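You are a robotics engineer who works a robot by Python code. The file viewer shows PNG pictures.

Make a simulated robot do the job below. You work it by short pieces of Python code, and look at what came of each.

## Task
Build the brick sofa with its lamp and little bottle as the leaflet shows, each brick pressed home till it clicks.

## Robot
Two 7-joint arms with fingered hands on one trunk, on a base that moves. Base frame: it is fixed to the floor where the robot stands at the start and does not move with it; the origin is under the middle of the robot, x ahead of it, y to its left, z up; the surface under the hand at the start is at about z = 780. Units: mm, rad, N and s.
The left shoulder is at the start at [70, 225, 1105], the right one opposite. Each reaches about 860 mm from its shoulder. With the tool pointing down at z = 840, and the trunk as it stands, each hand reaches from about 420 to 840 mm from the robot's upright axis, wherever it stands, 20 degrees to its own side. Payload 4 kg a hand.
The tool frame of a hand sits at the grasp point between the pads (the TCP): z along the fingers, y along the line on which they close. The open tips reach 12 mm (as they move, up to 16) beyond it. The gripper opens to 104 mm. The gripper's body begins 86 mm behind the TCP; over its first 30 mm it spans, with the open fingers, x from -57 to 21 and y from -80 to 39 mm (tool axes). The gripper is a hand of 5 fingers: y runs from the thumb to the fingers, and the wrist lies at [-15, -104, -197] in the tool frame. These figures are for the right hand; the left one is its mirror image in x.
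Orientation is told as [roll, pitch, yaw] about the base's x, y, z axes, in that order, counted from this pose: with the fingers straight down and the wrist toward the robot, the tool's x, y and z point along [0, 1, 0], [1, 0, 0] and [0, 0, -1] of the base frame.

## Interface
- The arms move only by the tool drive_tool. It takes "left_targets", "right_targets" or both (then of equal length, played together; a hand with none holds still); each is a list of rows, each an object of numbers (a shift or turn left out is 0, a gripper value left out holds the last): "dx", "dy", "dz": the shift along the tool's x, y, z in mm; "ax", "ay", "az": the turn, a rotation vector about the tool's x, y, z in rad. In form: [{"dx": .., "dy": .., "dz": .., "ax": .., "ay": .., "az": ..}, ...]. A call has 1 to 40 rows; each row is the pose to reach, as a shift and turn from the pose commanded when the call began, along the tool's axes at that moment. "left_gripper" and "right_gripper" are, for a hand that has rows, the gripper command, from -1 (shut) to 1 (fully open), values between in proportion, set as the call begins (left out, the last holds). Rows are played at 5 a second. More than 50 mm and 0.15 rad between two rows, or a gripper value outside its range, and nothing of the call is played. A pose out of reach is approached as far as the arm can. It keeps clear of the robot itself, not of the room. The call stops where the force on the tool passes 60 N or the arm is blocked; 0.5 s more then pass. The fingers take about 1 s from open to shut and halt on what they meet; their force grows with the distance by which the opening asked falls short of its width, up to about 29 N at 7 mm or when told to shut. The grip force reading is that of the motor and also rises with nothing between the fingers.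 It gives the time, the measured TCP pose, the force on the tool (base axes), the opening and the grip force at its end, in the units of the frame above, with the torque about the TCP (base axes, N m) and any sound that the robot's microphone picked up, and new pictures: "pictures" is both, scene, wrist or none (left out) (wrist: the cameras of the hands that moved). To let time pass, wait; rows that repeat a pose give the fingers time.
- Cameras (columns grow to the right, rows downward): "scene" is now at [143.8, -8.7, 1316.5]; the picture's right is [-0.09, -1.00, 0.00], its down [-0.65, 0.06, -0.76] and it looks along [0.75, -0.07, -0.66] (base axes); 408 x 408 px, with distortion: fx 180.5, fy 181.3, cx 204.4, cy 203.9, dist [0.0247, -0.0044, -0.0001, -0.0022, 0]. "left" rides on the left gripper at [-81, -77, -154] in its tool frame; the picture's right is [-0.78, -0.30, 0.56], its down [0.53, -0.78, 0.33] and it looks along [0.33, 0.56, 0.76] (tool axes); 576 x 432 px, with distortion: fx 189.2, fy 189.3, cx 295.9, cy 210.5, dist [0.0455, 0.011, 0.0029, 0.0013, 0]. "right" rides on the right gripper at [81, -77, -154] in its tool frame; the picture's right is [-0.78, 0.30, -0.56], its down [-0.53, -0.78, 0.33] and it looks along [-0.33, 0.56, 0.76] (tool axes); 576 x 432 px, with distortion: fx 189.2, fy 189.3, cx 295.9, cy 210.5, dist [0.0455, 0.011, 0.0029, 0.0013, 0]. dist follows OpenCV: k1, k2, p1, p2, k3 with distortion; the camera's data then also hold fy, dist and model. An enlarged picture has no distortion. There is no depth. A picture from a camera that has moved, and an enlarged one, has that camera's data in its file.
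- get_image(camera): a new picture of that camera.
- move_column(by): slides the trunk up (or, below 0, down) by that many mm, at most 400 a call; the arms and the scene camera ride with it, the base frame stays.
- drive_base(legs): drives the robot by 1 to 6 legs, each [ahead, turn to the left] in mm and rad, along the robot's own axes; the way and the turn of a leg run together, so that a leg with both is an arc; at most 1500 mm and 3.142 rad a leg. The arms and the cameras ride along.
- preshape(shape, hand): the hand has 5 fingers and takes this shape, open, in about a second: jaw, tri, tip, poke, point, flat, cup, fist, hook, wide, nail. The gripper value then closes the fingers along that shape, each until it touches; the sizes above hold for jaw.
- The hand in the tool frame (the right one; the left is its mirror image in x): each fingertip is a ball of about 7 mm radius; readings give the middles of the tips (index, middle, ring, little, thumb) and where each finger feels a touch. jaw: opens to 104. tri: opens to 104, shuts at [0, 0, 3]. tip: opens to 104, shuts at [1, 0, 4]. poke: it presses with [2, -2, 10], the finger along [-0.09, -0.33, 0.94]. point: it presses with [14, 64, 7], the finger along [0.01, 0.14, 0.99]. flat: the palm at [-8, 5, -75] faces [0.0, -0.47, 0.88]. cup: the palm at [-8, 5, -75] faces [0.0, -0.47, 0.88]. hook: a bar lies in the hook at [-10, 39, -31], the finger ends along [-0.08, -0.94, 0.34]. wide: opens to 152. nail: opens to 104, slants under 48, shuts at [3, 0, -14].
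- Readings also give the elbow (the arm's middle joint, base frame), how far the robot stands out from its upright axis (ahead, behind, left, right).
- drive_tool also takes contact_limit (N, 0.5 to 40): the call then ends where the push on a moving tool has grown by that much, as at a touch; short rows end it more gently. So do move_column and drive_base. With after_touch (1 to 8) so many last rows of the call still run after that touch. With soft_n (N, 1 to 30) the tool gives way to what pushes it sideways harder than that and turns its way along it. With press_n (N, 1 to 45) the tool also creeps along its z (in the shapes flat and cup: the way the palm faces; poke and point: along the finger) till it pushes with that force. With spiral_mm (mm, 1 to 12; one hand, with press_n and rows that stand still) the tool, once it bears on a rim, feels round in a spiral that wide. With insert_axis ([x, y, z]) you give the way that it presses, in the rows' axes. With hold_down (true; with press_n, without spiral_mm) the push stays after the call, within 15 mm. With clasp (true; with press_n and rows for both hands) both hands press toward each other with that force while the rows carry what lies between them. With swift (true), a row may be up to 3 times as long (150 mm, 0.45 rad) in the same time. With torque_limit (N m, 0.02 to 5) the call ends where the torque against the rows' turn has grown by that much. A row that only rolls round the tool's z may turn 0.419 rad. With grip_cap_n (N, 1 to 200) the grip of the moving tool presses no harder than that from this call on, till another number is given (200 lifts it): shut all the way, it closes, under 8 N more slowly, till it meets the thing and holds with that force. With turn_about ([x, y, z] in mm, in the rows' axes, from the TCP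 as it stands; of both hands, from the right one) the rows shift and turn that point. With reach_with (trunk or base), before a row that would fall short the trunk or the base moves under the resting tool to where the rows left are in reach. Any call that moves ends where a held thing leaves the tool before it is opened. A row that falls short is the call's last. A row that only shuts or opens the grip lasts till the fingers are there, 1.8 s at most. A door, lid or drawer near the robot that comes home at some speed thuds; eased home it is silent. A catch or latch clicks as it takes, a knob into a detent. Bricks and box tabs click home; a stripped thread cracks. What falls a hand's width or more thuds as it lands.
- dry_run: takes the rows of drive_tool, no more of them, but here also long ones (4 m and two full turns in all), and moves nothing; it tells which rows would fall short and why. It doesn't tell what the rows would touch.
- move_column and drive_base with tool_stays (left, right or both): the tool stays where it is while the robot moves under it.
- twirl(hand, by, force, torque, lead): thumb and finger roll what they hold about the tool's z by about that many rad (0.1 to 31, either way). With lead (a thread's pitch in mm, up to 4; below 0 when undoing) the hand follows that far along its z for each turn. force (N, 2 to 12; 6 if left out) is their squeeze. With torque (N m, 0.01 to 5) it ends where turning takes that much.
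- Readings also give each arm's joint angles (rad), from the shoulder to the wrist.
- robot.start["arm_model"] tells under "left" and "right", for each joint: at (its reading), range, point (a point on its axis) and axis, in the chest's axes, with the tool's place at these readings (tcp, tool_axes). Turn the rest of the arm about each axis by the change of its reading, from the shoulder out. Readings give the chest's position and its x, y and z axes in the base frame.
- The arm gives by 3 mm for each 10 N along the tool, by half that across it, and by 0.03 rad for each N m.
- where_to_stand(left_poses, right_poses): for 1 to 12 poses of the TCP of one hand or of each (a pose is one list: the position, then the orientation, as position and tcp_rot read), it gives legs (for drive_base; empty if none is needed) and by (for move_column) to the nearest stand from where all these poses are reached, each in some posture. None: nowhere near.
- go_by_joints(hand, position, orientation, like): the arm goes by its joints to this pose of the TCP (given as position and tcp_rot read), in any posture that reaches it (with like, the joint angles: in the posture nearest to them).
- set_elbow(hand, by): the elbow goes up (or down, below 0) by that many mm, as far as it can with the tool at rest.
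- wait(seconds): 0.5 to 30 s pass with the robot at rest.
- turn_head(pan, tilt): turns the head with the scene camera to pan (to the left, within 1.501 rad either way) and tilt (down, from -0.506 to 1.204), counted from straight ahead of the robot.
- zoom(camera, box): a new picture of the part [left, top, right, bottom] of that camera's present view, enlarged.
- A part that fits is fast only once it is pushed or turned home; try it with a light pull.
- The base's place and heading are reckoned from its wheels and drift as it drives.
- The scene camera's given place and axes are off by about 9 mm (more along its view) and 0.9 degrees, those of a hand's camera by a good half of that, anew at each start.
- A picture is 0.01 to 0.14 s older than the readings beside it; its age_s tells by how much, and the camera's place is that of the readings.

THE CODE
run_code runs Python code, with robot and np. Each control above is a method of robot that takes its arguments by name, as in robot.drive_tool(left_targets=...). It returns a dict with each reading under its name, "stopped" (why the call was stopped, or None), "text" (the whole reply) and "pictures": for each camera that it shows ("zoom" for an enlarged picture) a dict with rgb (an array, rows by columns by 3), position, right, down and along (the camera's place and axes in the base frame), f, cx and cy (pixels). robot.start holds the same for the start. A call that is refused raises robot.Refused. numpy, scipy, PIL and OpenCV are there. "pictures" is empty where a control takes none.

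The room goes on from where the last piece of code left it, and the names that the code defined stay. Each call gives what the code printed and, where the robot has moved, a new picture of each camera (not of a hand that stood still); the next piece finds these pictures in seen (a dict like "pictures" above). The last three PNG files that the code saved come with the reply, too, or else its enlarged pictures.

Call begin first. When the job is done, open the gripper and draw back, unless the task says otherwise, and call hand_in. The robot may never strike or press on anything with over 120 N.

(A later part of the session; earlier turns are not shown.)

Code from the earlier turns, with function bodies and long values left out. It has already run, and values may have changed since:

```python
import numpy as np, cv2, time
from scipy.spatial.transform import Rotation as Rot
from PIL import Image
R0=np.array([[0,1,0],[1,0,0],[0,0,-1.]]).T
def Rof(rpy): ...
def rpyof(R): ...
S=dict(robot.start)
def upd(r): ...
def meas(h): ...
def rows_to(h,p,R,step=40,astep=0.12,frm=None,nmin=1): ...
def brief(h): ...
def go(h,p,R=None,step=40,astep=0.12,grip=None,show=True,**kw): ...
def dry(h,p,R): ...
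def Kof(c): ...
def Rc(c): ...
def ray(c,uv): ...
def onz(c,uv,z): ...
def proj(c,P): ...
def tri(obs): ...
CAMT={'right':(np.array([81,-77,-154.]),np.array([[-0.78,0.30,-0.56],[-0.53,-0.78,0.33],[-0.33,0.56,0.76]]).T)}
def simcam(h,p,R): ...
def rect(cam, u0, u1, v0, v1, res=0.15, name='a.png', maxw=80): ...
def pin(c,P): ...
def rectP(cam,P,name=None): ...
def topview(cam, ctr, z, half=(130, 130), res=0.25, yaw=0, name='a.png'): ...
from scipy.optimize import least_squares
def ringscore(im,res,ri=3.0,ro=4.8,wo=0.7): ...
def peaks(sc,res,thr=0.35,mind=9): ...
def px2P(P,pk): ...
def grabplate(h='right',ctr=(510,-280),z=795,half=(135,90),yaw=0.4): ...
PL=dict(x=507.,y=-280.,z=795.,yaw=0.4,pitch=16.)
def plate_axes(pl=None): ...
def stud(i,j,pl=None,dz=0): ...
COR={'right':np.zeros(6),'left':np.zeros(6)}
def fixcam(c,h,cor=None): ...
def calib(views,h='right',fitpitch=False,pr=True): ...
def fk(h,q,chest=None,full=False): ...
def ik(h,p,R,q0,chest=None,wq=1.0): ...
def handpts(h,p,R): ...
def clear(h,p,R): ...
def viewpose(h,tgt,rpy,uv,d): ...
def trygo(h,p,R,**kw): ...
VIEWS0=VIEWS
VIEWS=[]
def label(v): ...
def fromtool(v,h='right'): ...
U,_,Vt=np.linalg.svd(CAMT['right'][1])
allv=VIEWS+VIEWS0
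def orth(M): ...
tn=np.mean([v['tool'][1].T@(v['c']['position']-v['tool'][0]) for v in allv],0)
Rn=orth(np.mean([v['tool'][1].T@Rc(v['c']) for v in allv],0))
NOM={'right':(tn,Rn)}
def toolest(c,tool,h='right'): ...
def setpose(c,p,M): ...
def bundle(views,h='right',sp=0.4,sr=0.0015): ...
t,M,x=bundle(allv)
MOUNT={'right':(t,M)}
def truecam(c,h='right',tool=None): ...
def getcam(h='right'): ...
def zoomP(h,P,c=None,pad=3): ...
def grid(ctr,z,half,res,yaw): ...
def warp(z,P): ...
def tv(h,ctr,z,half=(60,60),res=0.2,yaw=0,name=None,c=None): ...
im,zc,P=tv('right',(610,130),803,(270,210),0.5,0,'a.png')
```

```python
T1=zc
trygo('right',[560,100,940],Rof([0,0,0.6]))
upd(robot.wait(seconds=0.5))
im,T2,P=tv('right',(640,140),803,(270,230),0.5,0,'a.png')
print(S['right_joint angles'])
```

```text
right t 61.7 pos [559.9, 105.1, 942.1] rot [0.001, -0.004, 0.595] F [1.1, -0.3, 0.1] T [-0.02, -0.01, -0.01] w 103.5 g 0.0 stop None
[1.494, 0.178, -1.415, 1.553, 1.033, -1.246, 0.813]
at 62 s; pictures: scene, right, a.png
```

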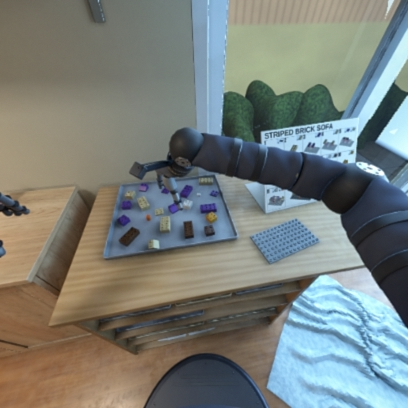

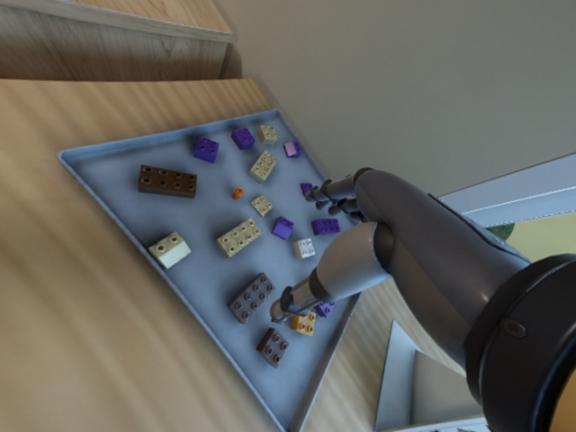

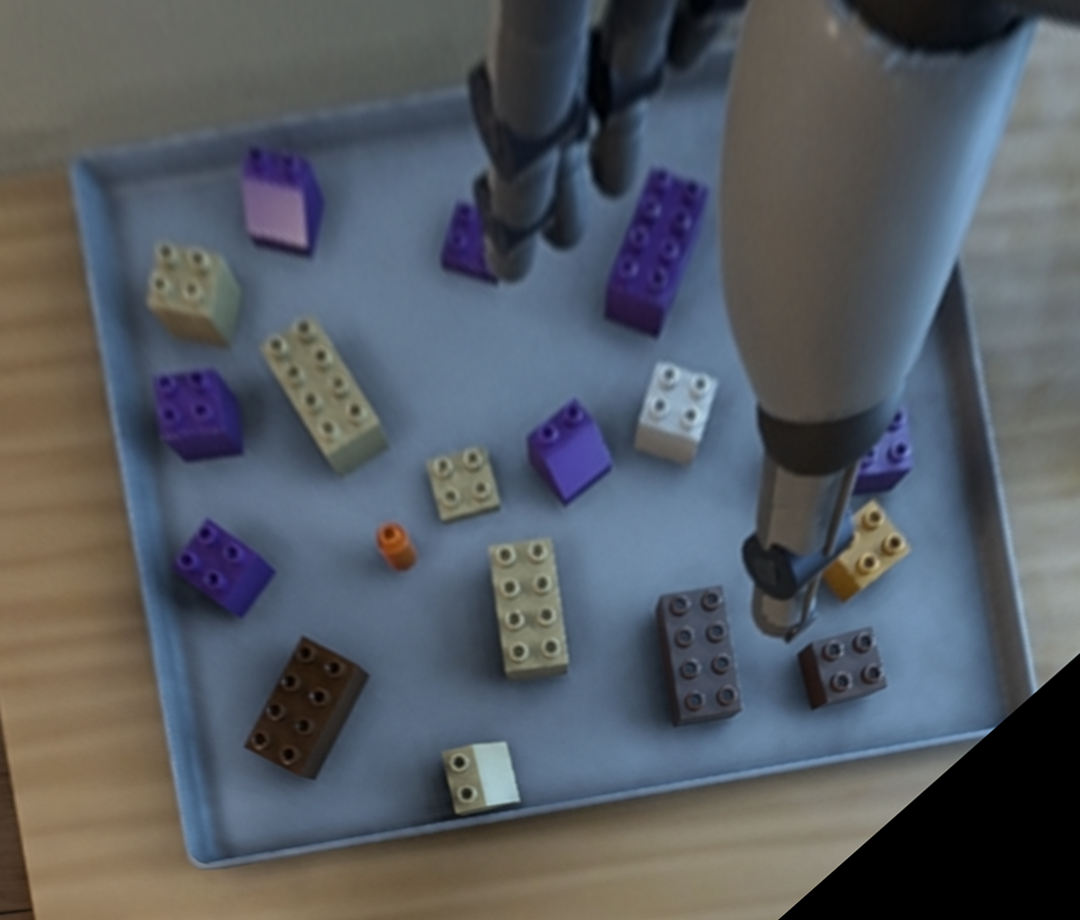

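```python
def v1(u,v): return np.array([610+210-v*0.5,130+270-u*0.5,803])
def v2(u,v): return np.array([640+230-v*0.5,140+270-u*0.5,803])
def uvof(c,P): mx,my=pin(c,np.array(P)); return np.array([mx,my],float)
def tri2(a,b): return tri([(T1,uvof(T1,v1(*a))),(T2,uvof(T2,v2(*b)))])
for n,a,b in [('tan stud',(485,459),(505,555)),('tan stud',(530,552),(551,648)),('brown',(659,508),(679,606)),('brown',(708,599),(728,697)),('white',(648,279),(669,373)),('plate',(429,361),(443,467)),('plate',(467,384),(482,490)),('orange',(370,436),(390,532)),('tan bottom',(559,563),(568,671)),('plate bottom',(492,397),(500,506)),('rim BL',(58,54),(70,157))]:
    print(n,tri2(a,b))
```

```text
tan stud (array([590.43, 156.72, 806.37]), [0.5363260559100356, 0.5363260559099027])
tan stud (array([544.41, 134.12, 807.03]), [0.35006647386255196, 0.350066473862727])
brown (array([566.11,  70.63, 804.76]), [0.2770912750980688, 0.27709127509807496])
brown (array([520.9 ,  46.28, 804.8 ]), [0.2707471683743067, 0.2707471683743995])
white (array([678.49,  76.06, 808.52]), [0.6156752576564977, 0.6156752576564685])
plate (array([642.42, 190.25, 793.6 ]), [0.29134752759987964, 0.2913475275998582])
plate (array([630.24, 170.14, 794.33]), [0.12445957481898573, 0.12445957481894679])
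orange (array([601.78, 213.54, 806.37]), [0.5093293769266318, 0.5093293769267103])
tan bottom (array([538.05, 124.93, 788.81]), [1.1809028402138728, 1.1809028402137605])
plate bottom (array([625.9 , 160.97, 786.46]), [1.0954171415236404, 1.0954171415237086])
rim BL (array([800.87, 381.64, 794.48]), [0.6151258406203755, 0.6151258406205458])
at 62 s; pictures: none, as the robot has not moved
```

```python
trygo('right',[480,-60,950],Rof([0,0,0.4]))
def hold(h,grip=None,n=5,**kw):
    a={h+'_targets':[dict(dx=0)]*n}
    if grip is not None: a[h+'_gripper']=grip
    return upd(robot.drive_tool(**a,**kw))
ims=[]
for sh in ['tri','tip','nail']:
    r=upd(robot.preshape(shape=sh,hand='right'))
    row=[]
    for g in [1,0.5,0.23,-0.1,-0.38,-0.7,-1]:
        r=hold('right',g,1); print(sh,g,S['right_width'],S['right_grip_force'],S['right_fingertips'])
        if g in (0.23,-0.38,-1):
            z=robot.zoom(camera='right',box=[230,160,390,320])['pictures']['zoom']; row.append(cv2.resize(z['rgb'],(480,362)))
    ims.append(np.hstack(row))
Image.fromarray(np.vstack(ims)).save('a.png')
print(r['text'])
```

```text
right t 63.7 pos [480.1, -64.3, 953.5] rot [-0.006, 0.002, 0.403] F [1.0, -0.8, 1.2] T [-0.04, 0.02, 0.04] w 103.5 g 0.1 stop None
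tri 1 102.2 0.1 [[8.4, 58.0, 2.9], [-8.8, 59.0, 4.1], [-24.3, -6.9, -54.9], [-36.3, -7.6, -60.5], [0.5, -59.7, 2.9]]
tri 0.5 77.5 0.1 [[9.2, 46.5, 3.7], [-10.0, 44.9, 4.6], [-24.3, -6.9, -54.9], [-36.1, -8.5, -62.1], [0.3, -46.2, 2.7]]
tri 0.23 63.2 0.1 [[9.0, 38.8, 4.2], [-9.2, 38.2, 4.0], [-26.2, -7.1, -55.4], [-35.5, -8.8, -61.8], [0.1, -39.3, 3.7]]
tri -0.1 46.0 0.1 [[7.6, 29.7, 3.8], [-8.5, 29.5, 3.7], [-24.9, -6.4, -55.1], [-35.5, -8.8, -61.8], [0.1, -30.7, 2.7]]
tri -0.38 32.6 0.0 [[8.3, 23.1, 3.5], [-9.0, 23.3, 3.1], [-24.9, -6.4, -55.1], [-35.1, -8.7, -61.0], [0.0, -23.0, 3.2]]
tri -0.7 14.7 0.0 [[9.1, 11.9, 3.8], [-9.3, 13.6, 3.5], [-25.3, -7.1, -55.8], [-36.0, -8.9, -63.0], [0.5, -10.8, 2.0]]
tri -1 0.0 29.1 [[8.2, 1.7, 3.6], [-10.7, 2.9, 1.3], [-25.0, -7.5, -57.1], [-36.0, -8.9, -63.0], [-0.8, -2.4, 2.4]]
tip 1 98.0 0.1 [[-0.2, 58.4, 1.9], [-8.8, -2.4, -47.1], [-24.2, -6.9, -54.9], [-36.4, -8.1, -63.0], [-0.3, -59.2, 1.0]]
tip 0.5 77.6 0.0 [[0.4, 44.8, 4.6], [-8.8, -2.4, -47.1], [-24.9, -7.0, -54.1], [-36.4, -8.1, -63.0], [0.1, -47.3, 4.0]]
tip 0.23 63.6 0.0 [[0.2, 39.3, 3.1], [-8.6, -4.7, -47.9], [-24.9, -7.0, -54.1], [-36.4, -8.1, -63.0], [0.0, -39.8, 3.0]]
tip -0.1 45.4 0.0 [[1.5, 28.8, 4.5], [-8.6, -4.7, -47.9], [-24.9, -7.0, -54.1], [-36.8, -8.2, -60.5], [-0.6, -30.4, 3.5]]
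tip -0.38 25.3 0.1 [[0.8, 17.0, 3.9], [-9.3, -3.4, -47.4], [-24.6, -7.8, -57.0], [-35.7, -7.8, -62.4], [-0.1, -17.5, 1.7]]
tip -0.7 15.5 0.0 [[2.1, 7.4, 1.9], [-8.9, -3.8, -48.7], [-24.8, -6.5, -57.4], [-35.9, -8.7, -63.2], [1.2, -11.6, 1.9]]
tip -1 0.0 29.4 [[2.4, 3.2, 4.8], [-8.9, -3.8, -48.7], [-24.8, -6.5, -57.4], [-35.4, -8.0, -64.6], [-1.2, -6.0, 1.7]]
nail 1 94.1 0.0 [[0.3, 54.6, 3.4], [-9.1, -3.3, -46.8], [-24.8, -7.0, -56.2], [-35.8, -8.7, -62.3], [0.6, -58.6, 0.7]]
nail 0.5 74.9 0.0 [[0.1, 39.8, 4.6], [-8.5, -3.9, -48.2], [-24.8, -7.0, -56.2], [-35.8, -8.7, -62.3], [0.3, -39.3, 4.1]]
nail 0.23 63.4 0.1 [[0.2, 38.8, -2.6], [-9.1, -3.7, -47.8], [-24.7, -6.5, -54.8], [-35.8, -8.7, -62.3], [0.0, -38.6, -3.1]]
nail -0.1 39.0 0.0 [[1.5, 24.5, -15.2], [-9.0, -4.0, -49.3], [-24.8, -7.0, -56.4], [-36.3, -7.7, -62.8], [0.8, -24.8, -15.1]]
nail -0.38 31.9 0.1 [[2.2, 22.7, -14.3], [-9.1, -3.6, -46.7], [-25.2, -7.1, -55.0], [-36.6, -8.8, -62.4], [2.5, -24.3, -15.4]]
nail -0.7 15.1 0.0 [[2.9, 15.5, -12.9], [-9.3, -2.8, -47.5], [-25.2, -7.1, -55.0], [-34.9, -8.0, -62.3], [1.8, -15.7, -15.3]]
nail -1 0.0 21.0 [[4.3, 5.1, -12.9], [-9.1, -4.0, -47.4], [-24.6, -7.7, -54.6], [-34.9, -8.0, -62.3], [2.4, -7.0, -15.3]]
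clock: 90.3
left_position: [403.9, 430.6, 982.7]
left_tcp_rot: [0.003, 0.0, 0.295]
left_contact_force: [-0.4, -0.4, -0.4]
left_mean force: [0.09, 0.19, -0.08]
left_torque: [0.0, 0.03, 0.02]
left_width: 103.5
left_grip_force: 0.0
left_shape: jaw
left_fingertips: [[-5.6, 57.7, 3.3], [11.3, 59.2, 3.6], [28.3, 60.4, 0.8], [42.9, 57.3, -19.0], [0.8, -59.5, 1.9]]
left_joint angles: [-0.042, 1.129, 0.557, 2.283, 1.045, -1.751, 0.651]
left_elbow: [81.0, 528.3, 990.7]
right_position: [478.1, -63.6, 952.5]
right_tcp_rot: [-0.004, 0.004, 0.403]
right_contact_force: [0.3, -0.4, -0.4]
right_mean force: [0.12, -0.12, 0.2]
right_torque: [-0.02, 0.02, -0.01]
right_width: 0.0
right_grip_force: 21.0
right_shape: nail
right_fingertips: [[4.3, 5.1, -12.9], [-9.1, -4.0, -47.4], [-24.6, -7.7, -54.6], [-34.9, -8.0, -62.3], [2.4, -7.0, -15.3]]
right_joint angles: [1.473, 0.689, -1.367, 2.159, 1.026, -1.412, 1.059]
right_elbow: [335.9, -418.2, 1099.6]
right joints allow a turn about the tool's z of: [2.094, -3.84]
trunk travel left (down, up): [-618.0, 322.0]
robot x, y, heading: [2.0, -2.1, -0.003]
stands out: [529.0, 270.0, 604.0, 489.0]
chest position: [-0.2, 0.4, 1122.6]
chest axes: [[1.0, 0.0, -0.0001], [0.0, 1.0, -0.0001], [0.0001, 0.0001, 1.0]]
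head pan, tilt: [0.0, 0.799]
at 90 s; pictures: scene, right, a.png
```

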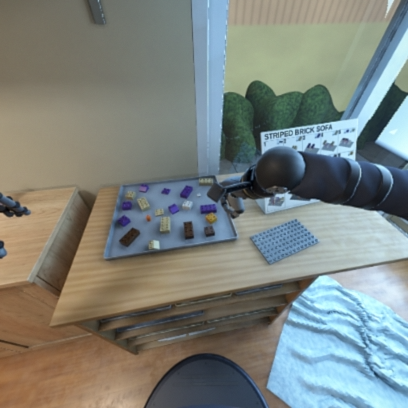

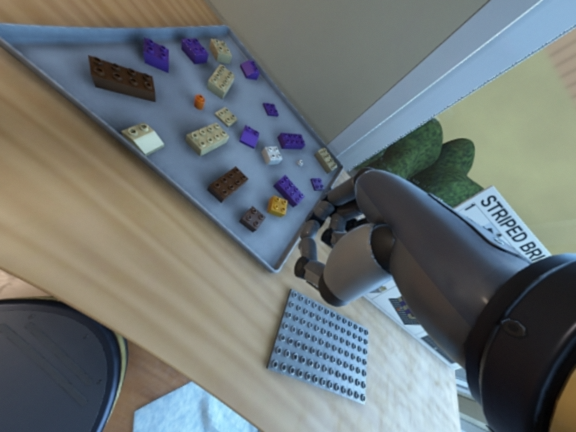

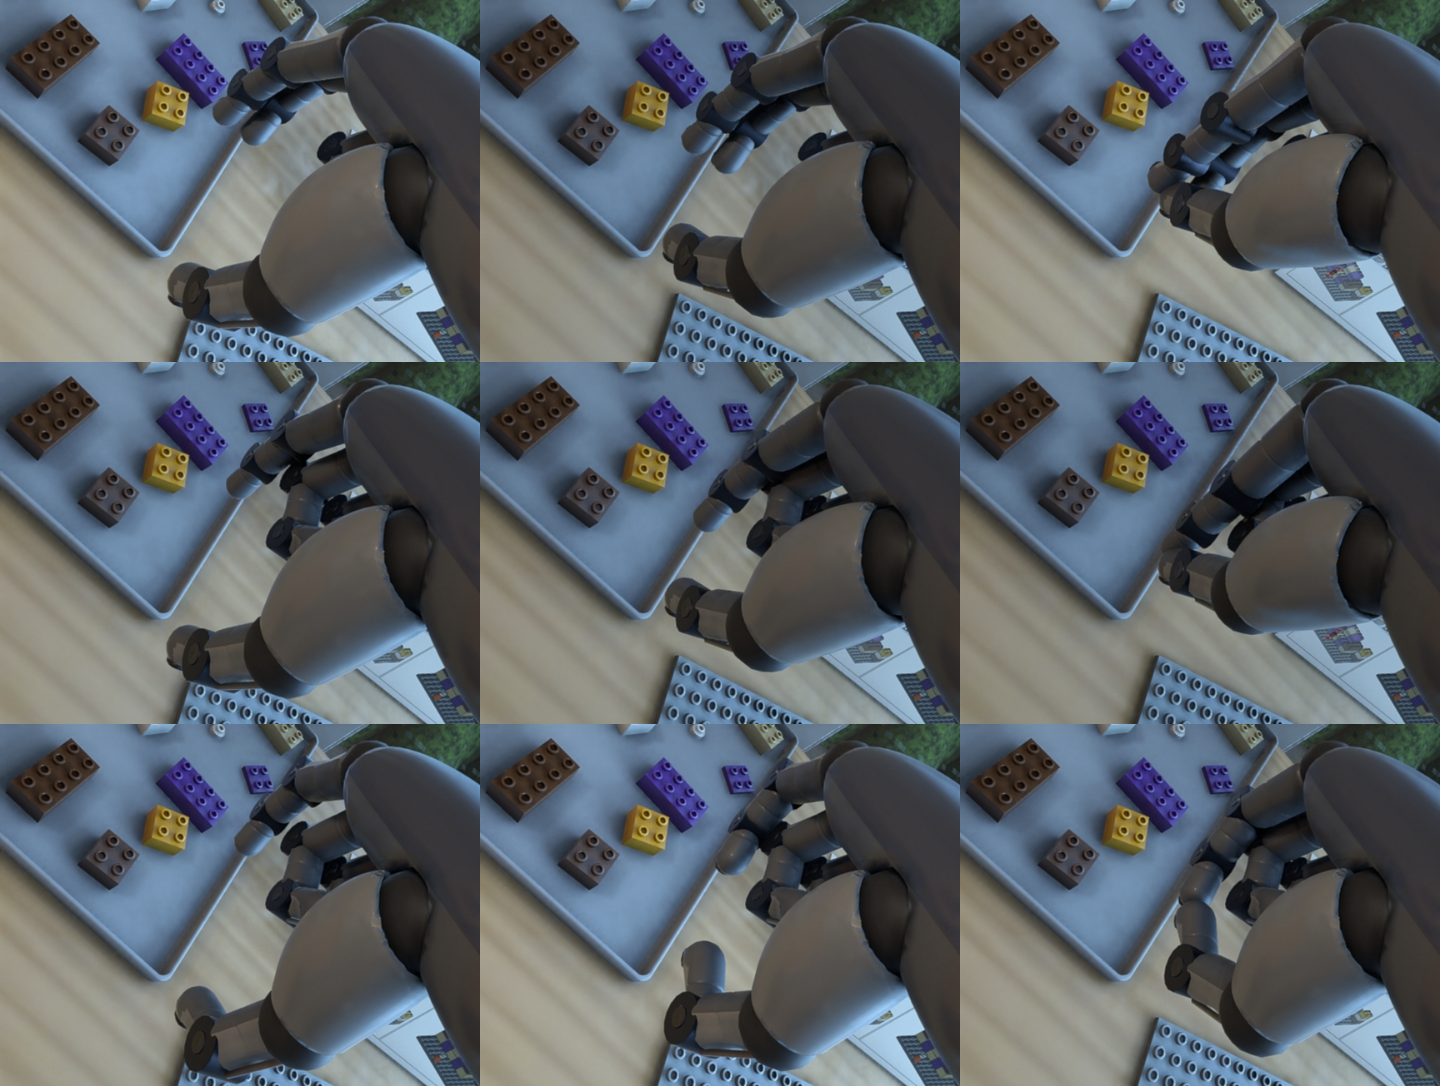

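```python
hold('right',-0.38,3)
ok=trygo('right',[470,-30,1120],Rof([0,0,0.6]))
ok=trygo('right',[470,0,1120],Rof([0,-0.35,1.5])) 
upd(robot.turn_head(pan=0.0,tilt=0.55))
print(S['right_joint angles'])
```

```text
right t 93.3 pos [469.8, -32.5, 1116.7] rot [0.001, -0.004, 0.599] F [0.3, -0.2, 0.5] T [-0.01, -0.01, 0.03] w 31.8 g 0.1 stop None
right t 96.0 pos [472.0, 1.1, 1122.6] rot [0.0, -0.351, 1.503] F [-0.2, 0.0, 1.0] T [0.01, -0.03, 0.02] w 31.8 g 0.0 stop None
[1.407, 0.569, -0.878, 1.778, 1.857, -1.236, -0.3]
at 97 s; pictures: scene, right
```

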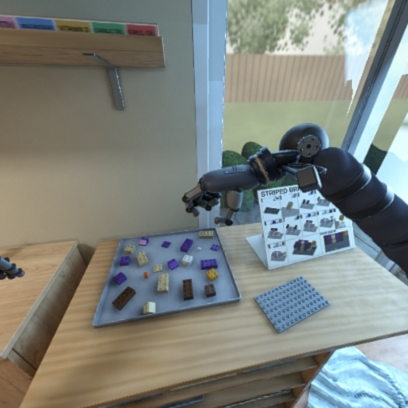

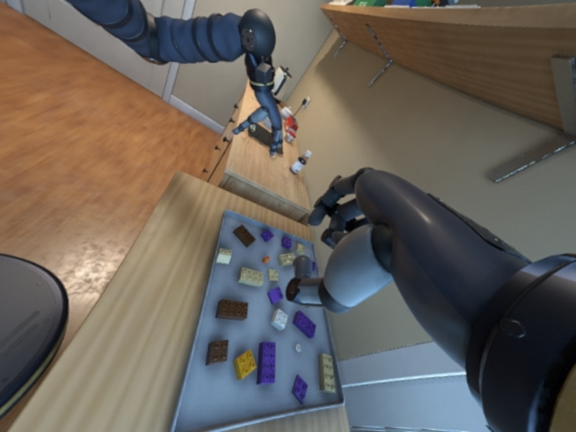

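```python
Rv=Rot.from_rotvec([0,0.35,0]).as_matrix()@Rof([0,0,1.5])
ok=trygo('right',[450,0,1120],Rv)
ims=[]
def zs(P,half=60):
    c=robot.get_image(camera='scene')['pictures']['scene']; uv=proj(c,[P])[0]; r_=half*c['f']/np.linalg.norm(np.array(P)-c['position'])
    return robot.zoom(camera='scene',box=[int(uv[0]-r_),int(uv[1]-r_),int(uv[0]+r_),int(uv[1]+r_)])['pictures']['zoom']
if ok:
  for sh in ['nail','tip','tri']:
    if sh!='nail': upd(robot.preshape(shape=sh,hand='right'))
    row=[]
    for g in [0.23,-0.38,-0.7]:
        hold('right',g,5); print(sh,g,S['right_width'],np.array(S['right_fingertips'])[[0,1,4]].tolist()); p,R=meas('right'); row.append(zs(p-R[:,2]*15,65)['rgb'])
    ims.append(np.hstack(row))
  Image.fromarray(np.vstack(ims)).save('a.png')
```

```text
right t 98.5 pos [448.3, -0.8, 1119.6] rot [0.348, 0.021, 1.502] F [-0.3, 0.9, 0.3] T [0.01, 0.03, 0.0] w 31.8 g 0.0 stop None
nail 0.23 63.9 [[-0.8, 39.2, -1.9], [-9.1, -4.0, -47.4], [-0.1, -39.9, -2.6]]
nail -0.38 32.2 [[2.3, 23.4, -14.3], [-9.1, -4.0, -47.4], [2.5, -23.8, -14.8]]
nail -0.7 15.0 [[2.9, 15.2, -14.8], [-9.1, -4.0, -47.4], [3.9, -15.6, -14.7]]
tip 0.23 63.4 [[-0.3, 38.9, 3.8], [-9.1, -4.0, -47.4], [-1.2, -40.2, 3.0]]
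tip -0.38 31.3 [[0.1, 22.1, 3.4], [-9.1, -4.0, -47.4], [0.0, -24.0, 2.8]]
tip -0.7 13.7 [[-0.2, 14.6, 4.2], [-8.8, -2.3, -46.7], [0.3, -15.0, 2.5]]
tri 0.23 64.0 [[7.9, 39.3, 4.1], [-8.5, 39.5, 3.8], [-0.2, -40.6, 3.1]]
tri -0.38 31.0 [[8.6, 22.4, 4.2], [-8.8, 22.6, 3.9], [-0.8, -23.5, 3.5]]
tri -0.7 15.7 [[8.9, 15.7, 3.6], [-8.5, 14.3, 2.3], [0.2, -16.0, 3.7]]
at 117 s; pictures: scene, right, a.png
```

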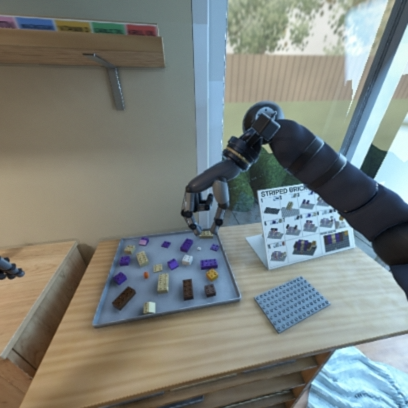

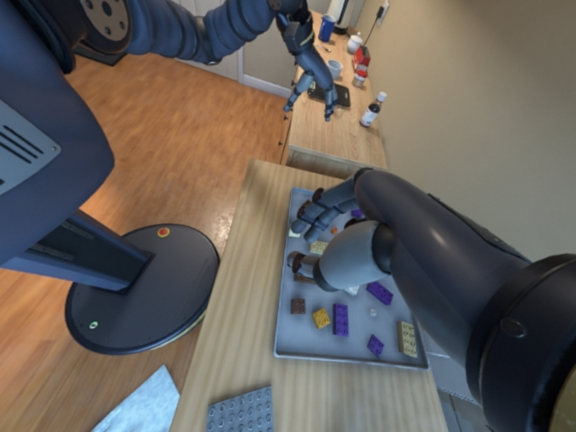

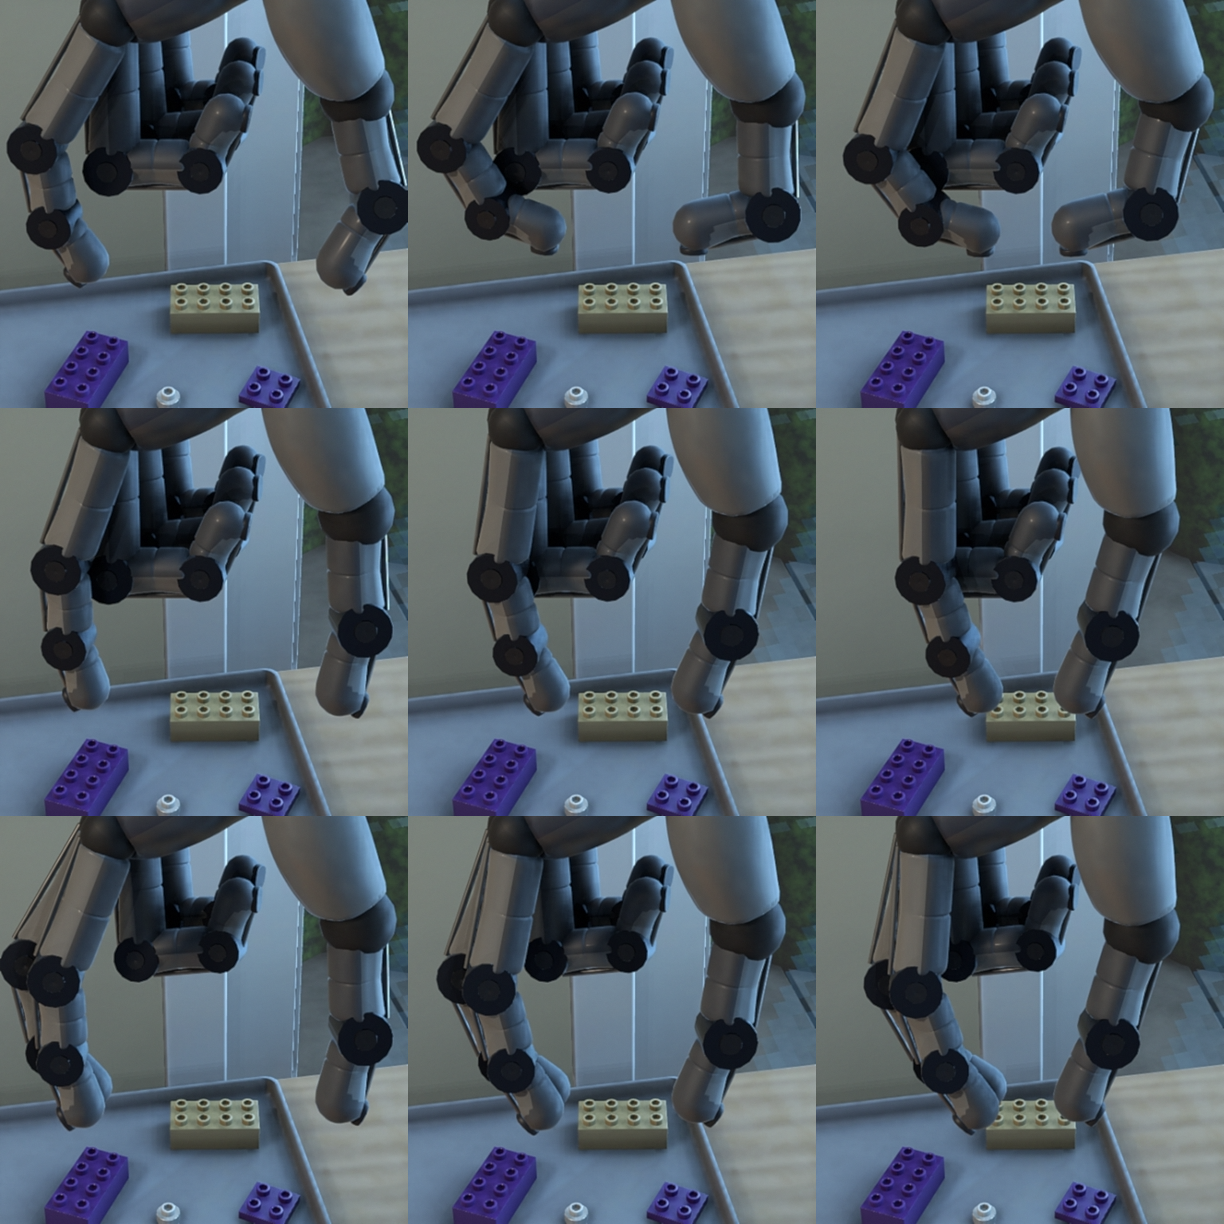

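```python
ZF=783.4; HS=3.5
TYP={'24':dict(L=64,W=32,H=19.2,st=[(x,y) for x in(-24,-8,8,24) for y in(-8,8)]),
     '22':dict(L=32,W=32,H=19.2,st=[(x,y) for x in(-8,8) for y in(-8,8)]),
     'pl':dict(L=32,W=32,H=6.4,st=[(x,y) for x in(-8,8) for y in(-8,8)]),
     'sl':dict(L=32,W=32,H=19.2,st=[(8,-8),(8,8)]),
     'rb':dict(L=16,W=16,H=19.2,st=[(0,0)]),'rp':dict(L=16,W=16,H=6.4,st=[(0,0)])}
def Rz(a): return Rot.from_rotvec([0,0,a]).as_matrix()
def studs3(t): T=TYP[t]; return np.array([(x,y,T['H']+HS) for x,y in T['st']],float)
def gridR(o,R,half,res):
    uu,vv=np.meshgrid(np.arange(-half[0],half[0],res),np.arange(half[1],-half[1],-res))
    return np.array(o)-uu[...,None]*R[:,1]+vv[...,None]*R[:,0]
def findstuds(zc,t,o,R,tol=5,thr=0.55,res=0.2,mode=None):
    # o: bottom centre, R: brick axes; returns matched model idx, pixel positions in zc, rectified picture
    T=TYP[t]; P=gridR(np.array(o)+R[:,2]*(T['H']+HS),R,(T['W']/2+16,T['L']/2+16),res); im=warp(zc,P)
    pk=peaks(ringscore(im,res,2.8,4.75),res,thr); Wp=px2P(P,pk) if len(pk) else np.zeros((0,3)); M=np.array(o)+studs3(t)@R.T
    idx=[];uv=[];sc=[];pp=[]
    for k,m in enumerate(M):
        d=np.linalg.norm(Wp-m,axis=1); ok=np.nonzero(d<tol)[0]
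        if len(ok): j=ok[np.argmax(pk[ok,2])]; idx.append(k); uv.append(uvof(zc,Wp[j])); sc.append(pk[j,2]); pp.append(pk[j,:2])
    d=im.copy()
    for x,y in pp: cv2.circle(d,(int(x*16),int(y*16)),int(4.75/res*16),(255,0,0),1,cv2.LINE_AA,4)
    return idx,np.array(uv),np.array(sc),d
def fit2d(zc,t,idx,uv,o,yaw,freez=False):
    M=studs3(t)[idx]
    def f(x):
        z=o[2]+(x[3] if freez else 0); Wp=np.array([x[0],x[1],z])+M@Rz(x[2]).T
        return np.r_[(onz(zc,uv,Wp[0,2])-Wp)[:,:2].ravel(),(x[2]-yaw)*0.01,x[3]*0.001]
    s=least_squares(f,[o[0],o[1],yaw,0],loss='soft_l1',f_scale=0.2); return s.x,np.sqrt(np.mean(s.fun[:-2]**2))
def boxpts(t,o,R,m=0):
    T=TYP[t]; return np.array(o)+np.array([(sx*(T['L']/2+m),sy*(T['W']/2+m),z) for sx in(-1,1) for sy in(-1,1) for z in(0,T['H']+HS)])@R.T
def locate(t,x,y,yaw,zb=ZF,h='right',name='a.png',tol=7):
    o=np.array([x,y,zb]); zc=zoomP(h,boxpts(t,o,Rz(yaw),14))
    for it in range(2):
        idx,uv,sc,d=findstuds(zc,t,o,Rz(yaw),tol if it==0 else 3)
        s,e=fit2d(zc,t,idx,uv,o,yaw); o=np.array([s[0],s[1],zb]); yaw=s[2]
    s2,e2=fit2d(zc,t,idx,uv,o,yaw,True)
    print('located',o,'yaw %.3f'%yaw,'n',len(idx),'sc',sc,'rms %.2f'%e,'| free z',s2[[0,1,3]],'%.2f'%e2)
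    if name: Image.fromarray(d).save(name)
    return o,yaw,zc
hold('right',0.48,4)
trygo('right',[480,30,1000],Rof([0,0,0.5]))
trygo('right',[567,145,860],Rof([0,0,0.14]))
upd(robot.turn_head(pan=0.0,tilt=0.85))
print(S['right_joint angles'],S['chest position'])
o,yaw,zc=locate('24',567,145,0.14)
```

```text
right t 120.9 pos [478.4, 29.4, 999.0] rot [0.001, 0.007, 0.497] F [-0.8, 0.1, -0.7] T [0.01, 0.01, 0.0] w 77.0 g 0.0 stop None
right t 122.7 pos [570.9, 145.1, 861.2] rot [-0.005, 0.001, 0.149] F [-0.8, -0.3, -0.5] T [0.02, -0.04, 0.0] w 77.0 g 0.0 stop None
[1.431, -0.063, -1.599, 1.323, 0.812, -1.337, 1.335] [-0.0, -0.2, 1123.3]
located [568.3 143.8 783.4] yaw 0.135 n 8 sc [1.3  1.4  1.29 1.36 1.23 1.27 1.21 1.29] rms 0.08 | free z [567.8  144.22   1.18] 0.01
at 124 s; pictures: scene, right, a.png
```

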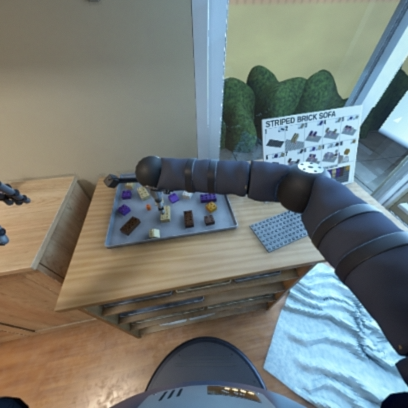

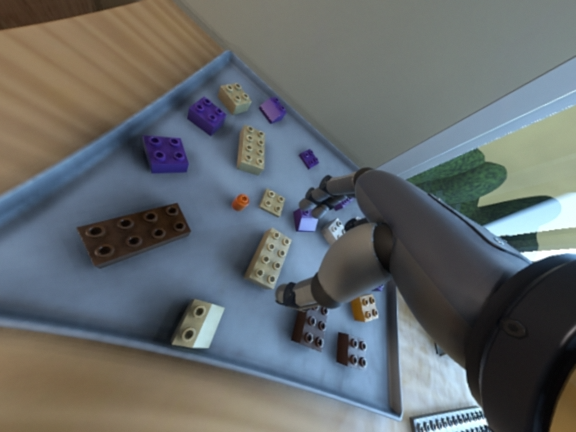

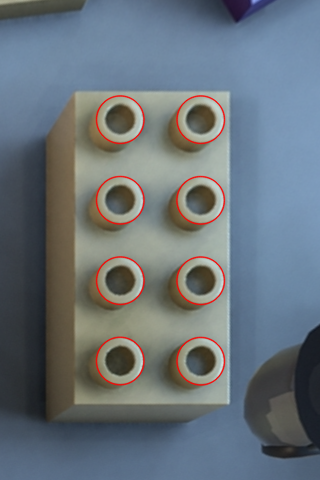

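```python
ZF=784.2
def gof(h,p,R,frm,step=40,astep=0.12,grip=None,show=True,nmin=1,extra=0,**kw):
    rows=rows_to(h,p,R,step,astep,frm,nmin); rows+= [rows[-1]]*extra; a={h+'_targets':rows}
    if grip is not None: a[h+'_gripper']=grip
    r=upd(robot.drive_tool(**a,**kw))
    if show: brief(h)
    return r
def extra_text(r):
    out=[l for l in r['text'].split('\n') if not any(l.startswith(k) for k in ['left_','left joints','clock','right_position','right_tcp_rot','right_contact_force','right_torque','right_width','right_grip_force','right_shape','right_joint angles','right_elbow','right joints allow','trunk travel','robot x','stands out','chest','head pan'])]
    print('\n'.join(out))
gof('right',[o[0],o[1],825],Rof([0,0,yaw]),zc['tool'],extra=1)
o,yaw,zc=locate('24',o[0],o[1],yaw,ZF); print(zc['tool'][0],rpyof(zc['tool'][1])*1000)
r=gof('right',[o[0],o[1],ZF+13.5+3.5],Rof([0,0,yaw]),zc['tool'],step=6,contact_limit=4); extra_text(r)
o2,yaw2,zc=locate('24',o[0],o[1],yaw,ZF,name=None); print(zc['tool'][0],rpyof(zc['tool'][1])*1000)
Image.fromarray(zc['rgb']).save('b.png')
```

```text
right t 124.7 pos [568.8, 143.5, 825.8] rot [0.003, -0.003, 0.13] F [-0.8, -0.2, 0.5] T [0.0, 0.02, 0.01] w 77.0 g 0.2 stop None
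located [567.47 143.84 784.2 ] yaw 0.133 n 8 sc [1.31 1.4  1.34 1.35 1.21 1.25 1.19 1.31] rms 0.10 | free z [566.9  144.31   1.11] 0.03
[569.09 144.08 825.76] [  3.42  -2.9  130.51]
right t 126.2 pos [565.5, 142.4, 799.4] rot [0.003, -0.003, 0.13] F [-0.3, -0.6, -0.2] T [0.01, 0.01, 0.0] w 77.0 g 0.1 stop None
right_fingertips: [[9.0, 45.0, 4.2], [-8.8, 44.8, 3.7], [-24.9, -7.4, -54.5], [-36.8, -7.6, -62.3], [0.3, -46.8, 2.0]]
located [567.11 144.32 784.2 ] yaw 0.134 n 8 sc [1.31 1.36 1.29 1.24 1.04 1.12 1.17 1.26] rms 0.09 | free z [566.77 144.59   0.54] 0.07
[565.18 142.91 799.08] [  2.45  -2.51 130.77]
at 126 s; pictures: scene, right, a.png, b.png
```

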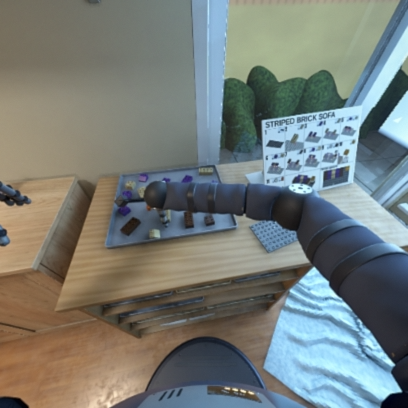

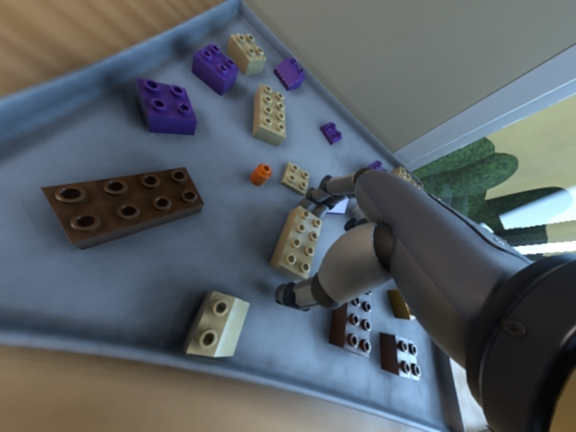

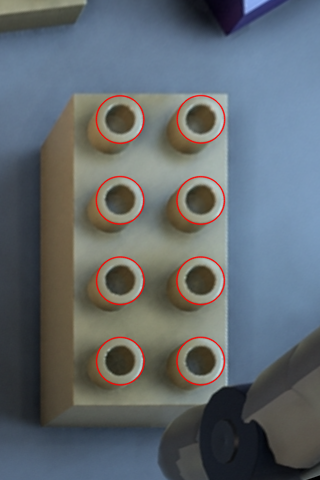

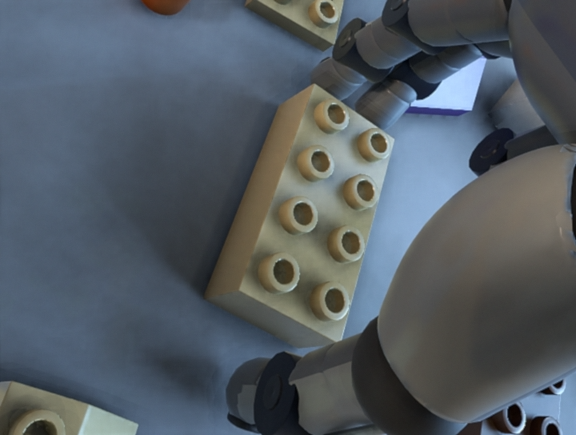

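```python
ZF=785.0
def rel(h,d,rv=(0,0,0),n=1,extra=1,grip=None,show=False,**kw):
    # shift d and turn rv given in base axes
    R=meas(h)[1]; v=np.r_[R.T@np.array(d,float),R.T@np.array(rv,float)]
    rows=[dict(zip(('dx','dy','dz','ax','ay','az'),map(float,v*(i+1)/n))) for i in range(n)]; rows+=[rows[-1]]*extra
    a={h+'_targets':rows}
    if grip is not None: a[h+'_gripper']=grip
    r=upd(robot.drive_tool(**a,**kw))
    if show: brief(h)
    return r
def fit3d(zc,t,idx,uv,o,R,pri=(5,0.1)):
    M=studs3(t)[idx]
    def f(x):
        Rr=Rot.from_rotvec(x[3:]).as_matrix()@R; mx,my=pin64(zc,o+x[:3]+M@Rr.T)
        sc=np.linalg.norm(o-zc['position'])/zc['f']
        return np.r_[(np.c_[mx,my]-uv).ravel()*sc/0.04,x[:3]/pri[0],x[3:]/pri[1]]
    s=least_squares(f,np.zeros(6),loss='soft_l1',f_scale=2.); return o+s.x[:3],Rot.from_rotvec(s.x[3:]).as_matrix()@R,np.sqrt(np.mean(s.fun[:-6]**2))*0.04
def pin64(c,P):
    q=(P-np.array(c['position']))@Rc(c)
    return c['f']*q[...,0]/q[...,2]+c['cx'],c.get('fy',c['f'])*q[...,1]/q[...,2]+c['cy']
RB=R0.T   # brick axes in the tool frame when held square
HELD={}
def inhand(t,h='right',name='a.png',tol=6,pri=(5,0.1)):
    c=getcam(h); p,Rt=c['tool']; ob,Rb=HELD['o'],HELD['R']; o=p+Rt@ob; R=Rt@Rb
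    zc=zoomP(h,boxpts(t,o,R,10),c)
    for it in range(2):
        idx,uv,sc,d=findstuds(zc,t,o,R,tol if it==0 else 2.5); o,R,e=fit3d(zc,t,idx,uv,o,R,pri)
    HELD.update(o=Rt.T@(o-p),R=Rt.T@R,t=t)
    print('in hand (fwd,left,up)',R0@HELD['o'],'tilt mrad',Rot.from_matrix(R0@HELD['R']).as_rotvec()*1000,'n',len(idx),'rms %.3f'%e)
    if name: Image.fromarray(d).save(name)
    return zc
rel('right',[1.6,1.6,2.4],show=True)
r=hold('right',-1,8); brief('right'); extra_text(r)
HELD.update(o=np.array([0,0,17.]),R=RB)
inhand('24')
r=rel('right',[0,0,40],n=5,show=True); extra_text(r)
zc=inhand('24'); Image.fromarray(zc['rgb']).save('b.png')
```

```text
right t 126.6 pos [564.8, 145.5, 801.3] rot [0.003, -0.003, 0.13] F [-0.2, -0.2, -0.2] T [-0.03, 0.01, 0.04] w 77.0 g 0.1 stop None
right t 129.5 pos [565.4, 144.3, 803.0] rot [0.001, -0.005, 0.13] F [0.1, 0.5, 3.1] T [-0.02, 0.07, 0.0] w 54.6 g 14.6 stop None
right_mean force: [1.19, -0.03, 3.3]
right_fingertips: [[9.1, 25.8, 3.6], [-7.6, 21.8, 4.6], [-24.9, -7.4, -54.5], [-36.6, -7.6, -61.2], [0.3, -49.3, 2.4]]
in hand (fwd,left,up) [  2.55  -1.9  -18.64] tilt mrad [ -8.54   7.   -69.17] n 6 rms 0.047
right t 131.1 pos [567.0, 146.0, 841.7] rot [0.003, -0.003, 0.13] F [-0.3, -0.5, 0.1] T [0.02, 0.02, -0.02] w 47.8 g 29.5 stop None
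right_fingertips: [[9.0, 23.1, 3.7], [-7.9, 22.4, 5.5], [-25.4, -4.4, -64.9], [-35.8, -7.1, -69.9], [-0.5, -43.2, 2.9]]
right_touch: [[9.2, 22.1, 3.9], [-6.2, 20.8, 9.1], -, -, [-0.7, -42.2, 3.3]]
in hand (fwd,left,up) [  5.02  -0.68 -18.08] tilt mrad [  0.56  20.74 -49.46] n 6 rms 0.051
at 131 s; pictures: scene, right, a.png, b.png
```

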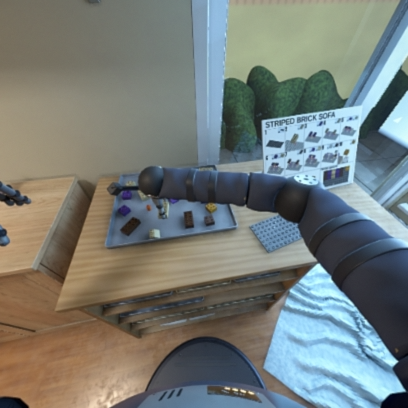

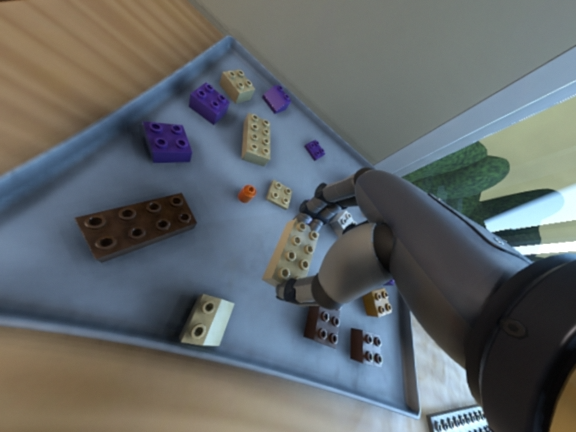

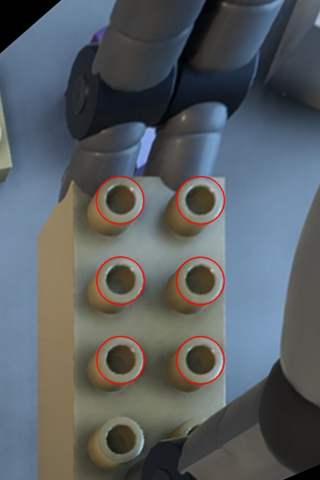

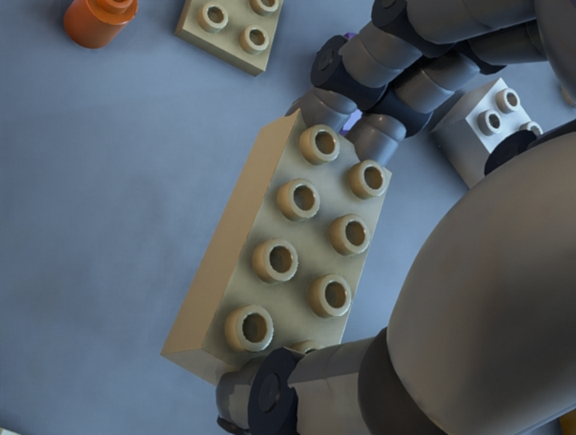

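```python
HELD['o']=HELD['o']+HELD['R']@np.array([-16,0,0])
r=rel('right',[0,0,-35],n=5,show=True,contact_limit=3); extra_text(r)
inhand('24',name=None)
for cap in [16,10,6]:
    r=hold('right',-1,6,grip_cap_n=cap); brief('right'); extra_text(r); zc=inhand('24')
Image.fromarray(zc['rgb']).save('b.png')
```

```text
right t 133.2 pos [564.9, 143.2, 806.5] rot [0.003, -0.003, 0.13] F [-1.3, 0.2, 0.4] T [0.0, -0.04, 0.01] w 43.9 g 29.1 stop None
right_fingertips: [[9.0, 23.1, 3.7], [-7.9, 22.4, 5.5], [-24.7, -4.7, -66.3], [-36.9, -5.3, -71.4], [3.3, -42.5, 2.8]]
right_touch: [[9.5, 21.6, 4.6], [-5.3, 20.5, 8.5], -, -, [2.0, -42.2, 3.1]]
in hand (fwd,left,up) [-10.89   1.08 -17.75] tilt mrad [  3.45  24.89 -80.16] n 7 rms 0.053
right t 134.7 pos [564.8, 143.3, 806.5] rot [0.003, -0.003, 0.13] F [-0.3, 0.5, 0.0] T [-0.02, -0.02, 0.0] w 48.4 g 16.4 stop None
right_mean force: [-0.05, 0.1, -0.04]
right_fingertips: [[8.5, 23.5, 4.1], [-8.6, 21.9, 4.1], [-24.7, -4.7, -66.3], [-36.9, -5.3, -71.4], [0.8, -44.5, 3.1]]
right_touch: [[8.4, 21.2, 3.7], [-6.0, 19.7, 7.8], -, -, [1.1, -43.6, 3.9]]
in hand (fwd,left,up) [-11.4    0.18 -17.74] tilt mrad [  9.81  21.74 -58.01] n 7 rms 0.038
right t 136.0 pos [564.8, 143.3, 806.5] rot [0.003, -0.003, 0.13] F [-0.3, -1.0, 0.4] T [-0.03, -0.02, 0.0] w 49.6 g 10.6 stop None
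right_mean force: [-0.09, 0.14, -0.11]
right_fingertips: [[8.8, 23.3, 4.1], [-8.1, 20.8, 4.0], [-24.7, -4.7, -66.3], [-36.9, -5.3, -71.4], [1.2, -45.0, 3.1]]
right_touch: [[9.0, 20.2, 4.2], [-7.9, 20.0, 6.2], -, -, [0.9, -42.8, 2.1]]
in hand (fwd,left,up) [-11.79  -0.42 -17.75] tilt mrad [-24.14  23.79 -59.12] n 7 rms 0.038
right t 137.4 pos [564.8, 143.3, 806.5] rot [0.003, -0.003, 0.13] F [0.4, 0.6, -0.7] T [0.0, 0.01, -0.01] w 51.3 g 5.7 stop None
right_mean force: [-0.19, -0.03, -0.05]
right_fingertips: [[8.8, 23.3, 4.1], [-8.4, 22.0, 4.0], [-24.7, -4.7, -66.3], [-36.9, -5.3, -71.4], [1.2, -45.0, 3.1]]
right_touch: [[8.5, 20.7, 2.6], [-9.4, 19.8, 4.1], -, -, [1.2, -42.9, 2.2]]
in hand (fwd,left,up) [-11.56  -0.28 -17.73] tilt mrad [ -5.85  19.4  -68.46] n 7 rms 0.045
at 137 s; pictures: scene, right, a.png, b.png
```

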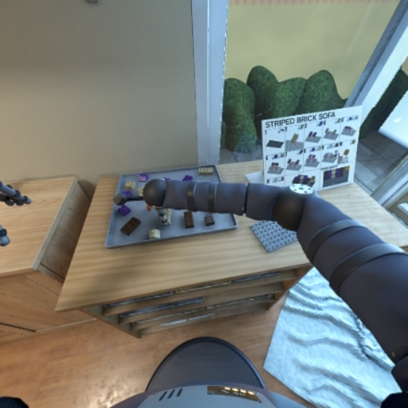

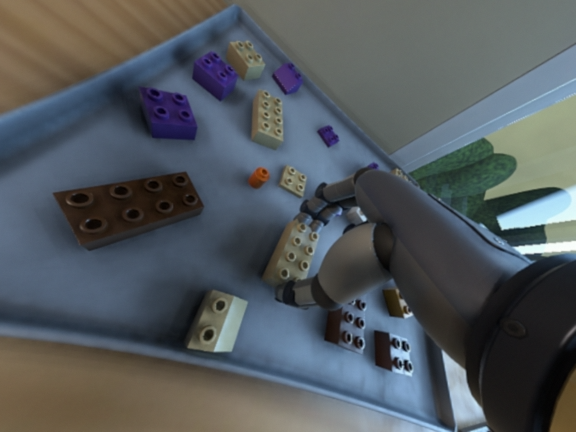

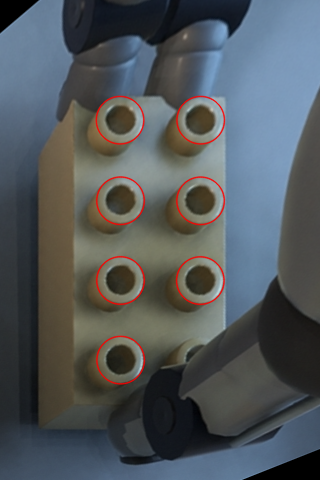

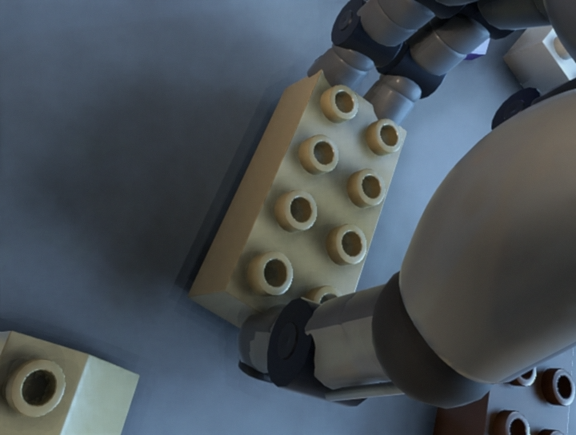

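```python
r=rel('right',[-6,-1,-3.2],n=2,show=True,contact_limit=3)
r=hold('right',0.75,5); brief('right'); extra_text(r)
p,R=meas('right'); c=p+R@HELD['o']
o,yaw,zc=locate('24',c[0],c[1],0.07,ZF); print(zc['tool'][0])
gof('right',[o[0],o[1],802.5],Rof([0,0,yaw]),zc['tool'],step=4,extra=1)
r=hold('right',0.48,3); extra_text(r)
o,yaw,zc=locate('24',o[0],o[1],yaw,ZF); print(zc['tool'][0],rpyof(zc['tool'][1]))
HELD.update(o=np.array([0,0,17.]),R=RB)
for w in [68,62,58]:
    r=hold('right',w/52-1,4,grip_cap_n=6); brief('right'); extra_text(r); zc=inhand('24')
Image.fromarray(zc['rgb']).save('b.png')
```

```text
right t 138.2 pos [557.7, 142.5, 803.2] rot [0.003, -0.003, 0.13] F [0.4, 0.6, 0.2] T [0.0, 0.0, -0.04] w 51.0 g 6.5 stop None
right t 140.2 pos [557.9, 142.7, 803.7] rot [0.003, -0.003, 0.13] F [0.7, -0.4, 1.0] T [0.0, -0.02, 0.0] w 90.3 g 0.0 stop None
right_mean force: [-0.01, 0.06, -0.05]
right_fingertips: [[9.2, 52.3, 5.1], [-8.4, 52.9, 3.9], [-24.9, -6.2, -55.1], [-36.6, -7.9, -62.0], [-0.7, -54.2, 3.5]]
located [546.45 141.94 785.  ] yaw 0.070 n 7 sc [1.41 1.32 1.34 1.32 1.22 1.12 1.15] rms 0.05 | free z [546.59 141.81  -0.26] 0.04
[558.15 143.58 804.08]
right t 141.5 pos [547.9, 141.5, 801.2] rot [-0.003, 0.004, 0.07] F [1.2, 1.4, 0.0] T [-0.01, 0.01, -0.02] w 90.3 g 0.0 stop None
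right_mean force: [0.18, 0.24, -0.12]
right_fingertips: [[8.9, 44.8, 4.3], [-8.9, 45.9, 3.9], [-24.9, -6.2, -55.1], [-36.6, -7.9, -62.0], [0.0, -47.0, 3.4]]
located [546.12 141.84 785.  ] yaw 0.069 n 8 sc [1.3  1.36 1.33 1.31 1.19 1.13 1.18 1.26] rms 0.14 | free z [546.88 141.15  -1.28] 0.05
[547.85 141.77 800.63] [-0.    0.    0.07]
right t 143.8 pos [548.1, 141.4, 801.1] rot [-0.003, 0.004, 0.071] F [0.1, -0.7, 0.4] T [0.04, 0.02, -0.04] w 69.0 g 0.1 stop None
right_mean force: [0.24, -0.01, 0.03]
right_fingertips: [[8.7, 41.0, 4.0], [-9.4, 40.7, 4.2], [-24.9, -6.2, -55.1], [-35.9, -7.2, -61.9], [0.1, -42.4, 3.2]]
in hand (fwd,left,up) [ -0.75  -0.68 -17.01] tilt mrad [-3.63 -2.56 -1.23] n 8 rms 0.053
right t 145.5 pos [549.6, 142.9, 802.5] rot [-0.003, 0.002, 0.07] F [1.2, 0.2, 2.9] T [-0.03, -0.07, -0.03] w 61.8 g 1.0 stop None
right_mean force: [0.21, -0.06, 1.09]
right_fingertips: [[9.4, 38.2, 3.5], [-9.5, 37.8, 3.8], [-25.4, -6.0, -61.0], [-35.5, -7.2, -66.3], [0.2, -37.6, 2.3]]
in hand (fwd,left,up) [  0.56  -0.58 -18.06] tilt mrad [-3.6  -1.97 -6.98] n 8 rms 0.055
right t 146.8 pos [547.1, 142.2, 803.5] rot [-0.003, 0.002, 0.07] F [1.7, 0.2, 5.1] T [0.02, -0.16, -0.03] w 58.0 g 1.0 stop None
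right_mean force: [1.07, -0.18, 2.78]
right_fingertips: [[9.4, 37.7, 4.4], [-9.6, 37.3, 4.1], [-25.6, -6.6, -61.3], [-37.3, -6.6, -67.4], [0.0, -36.7, 3.2]]
in hand (fwd,left,up) [  0.22  -0.75 -19.17] tilt mrad [-5.3  -3.66  4.74] n 8 rms 0.060
at 147 s; pictures: scene, right, a.png, b.png
```

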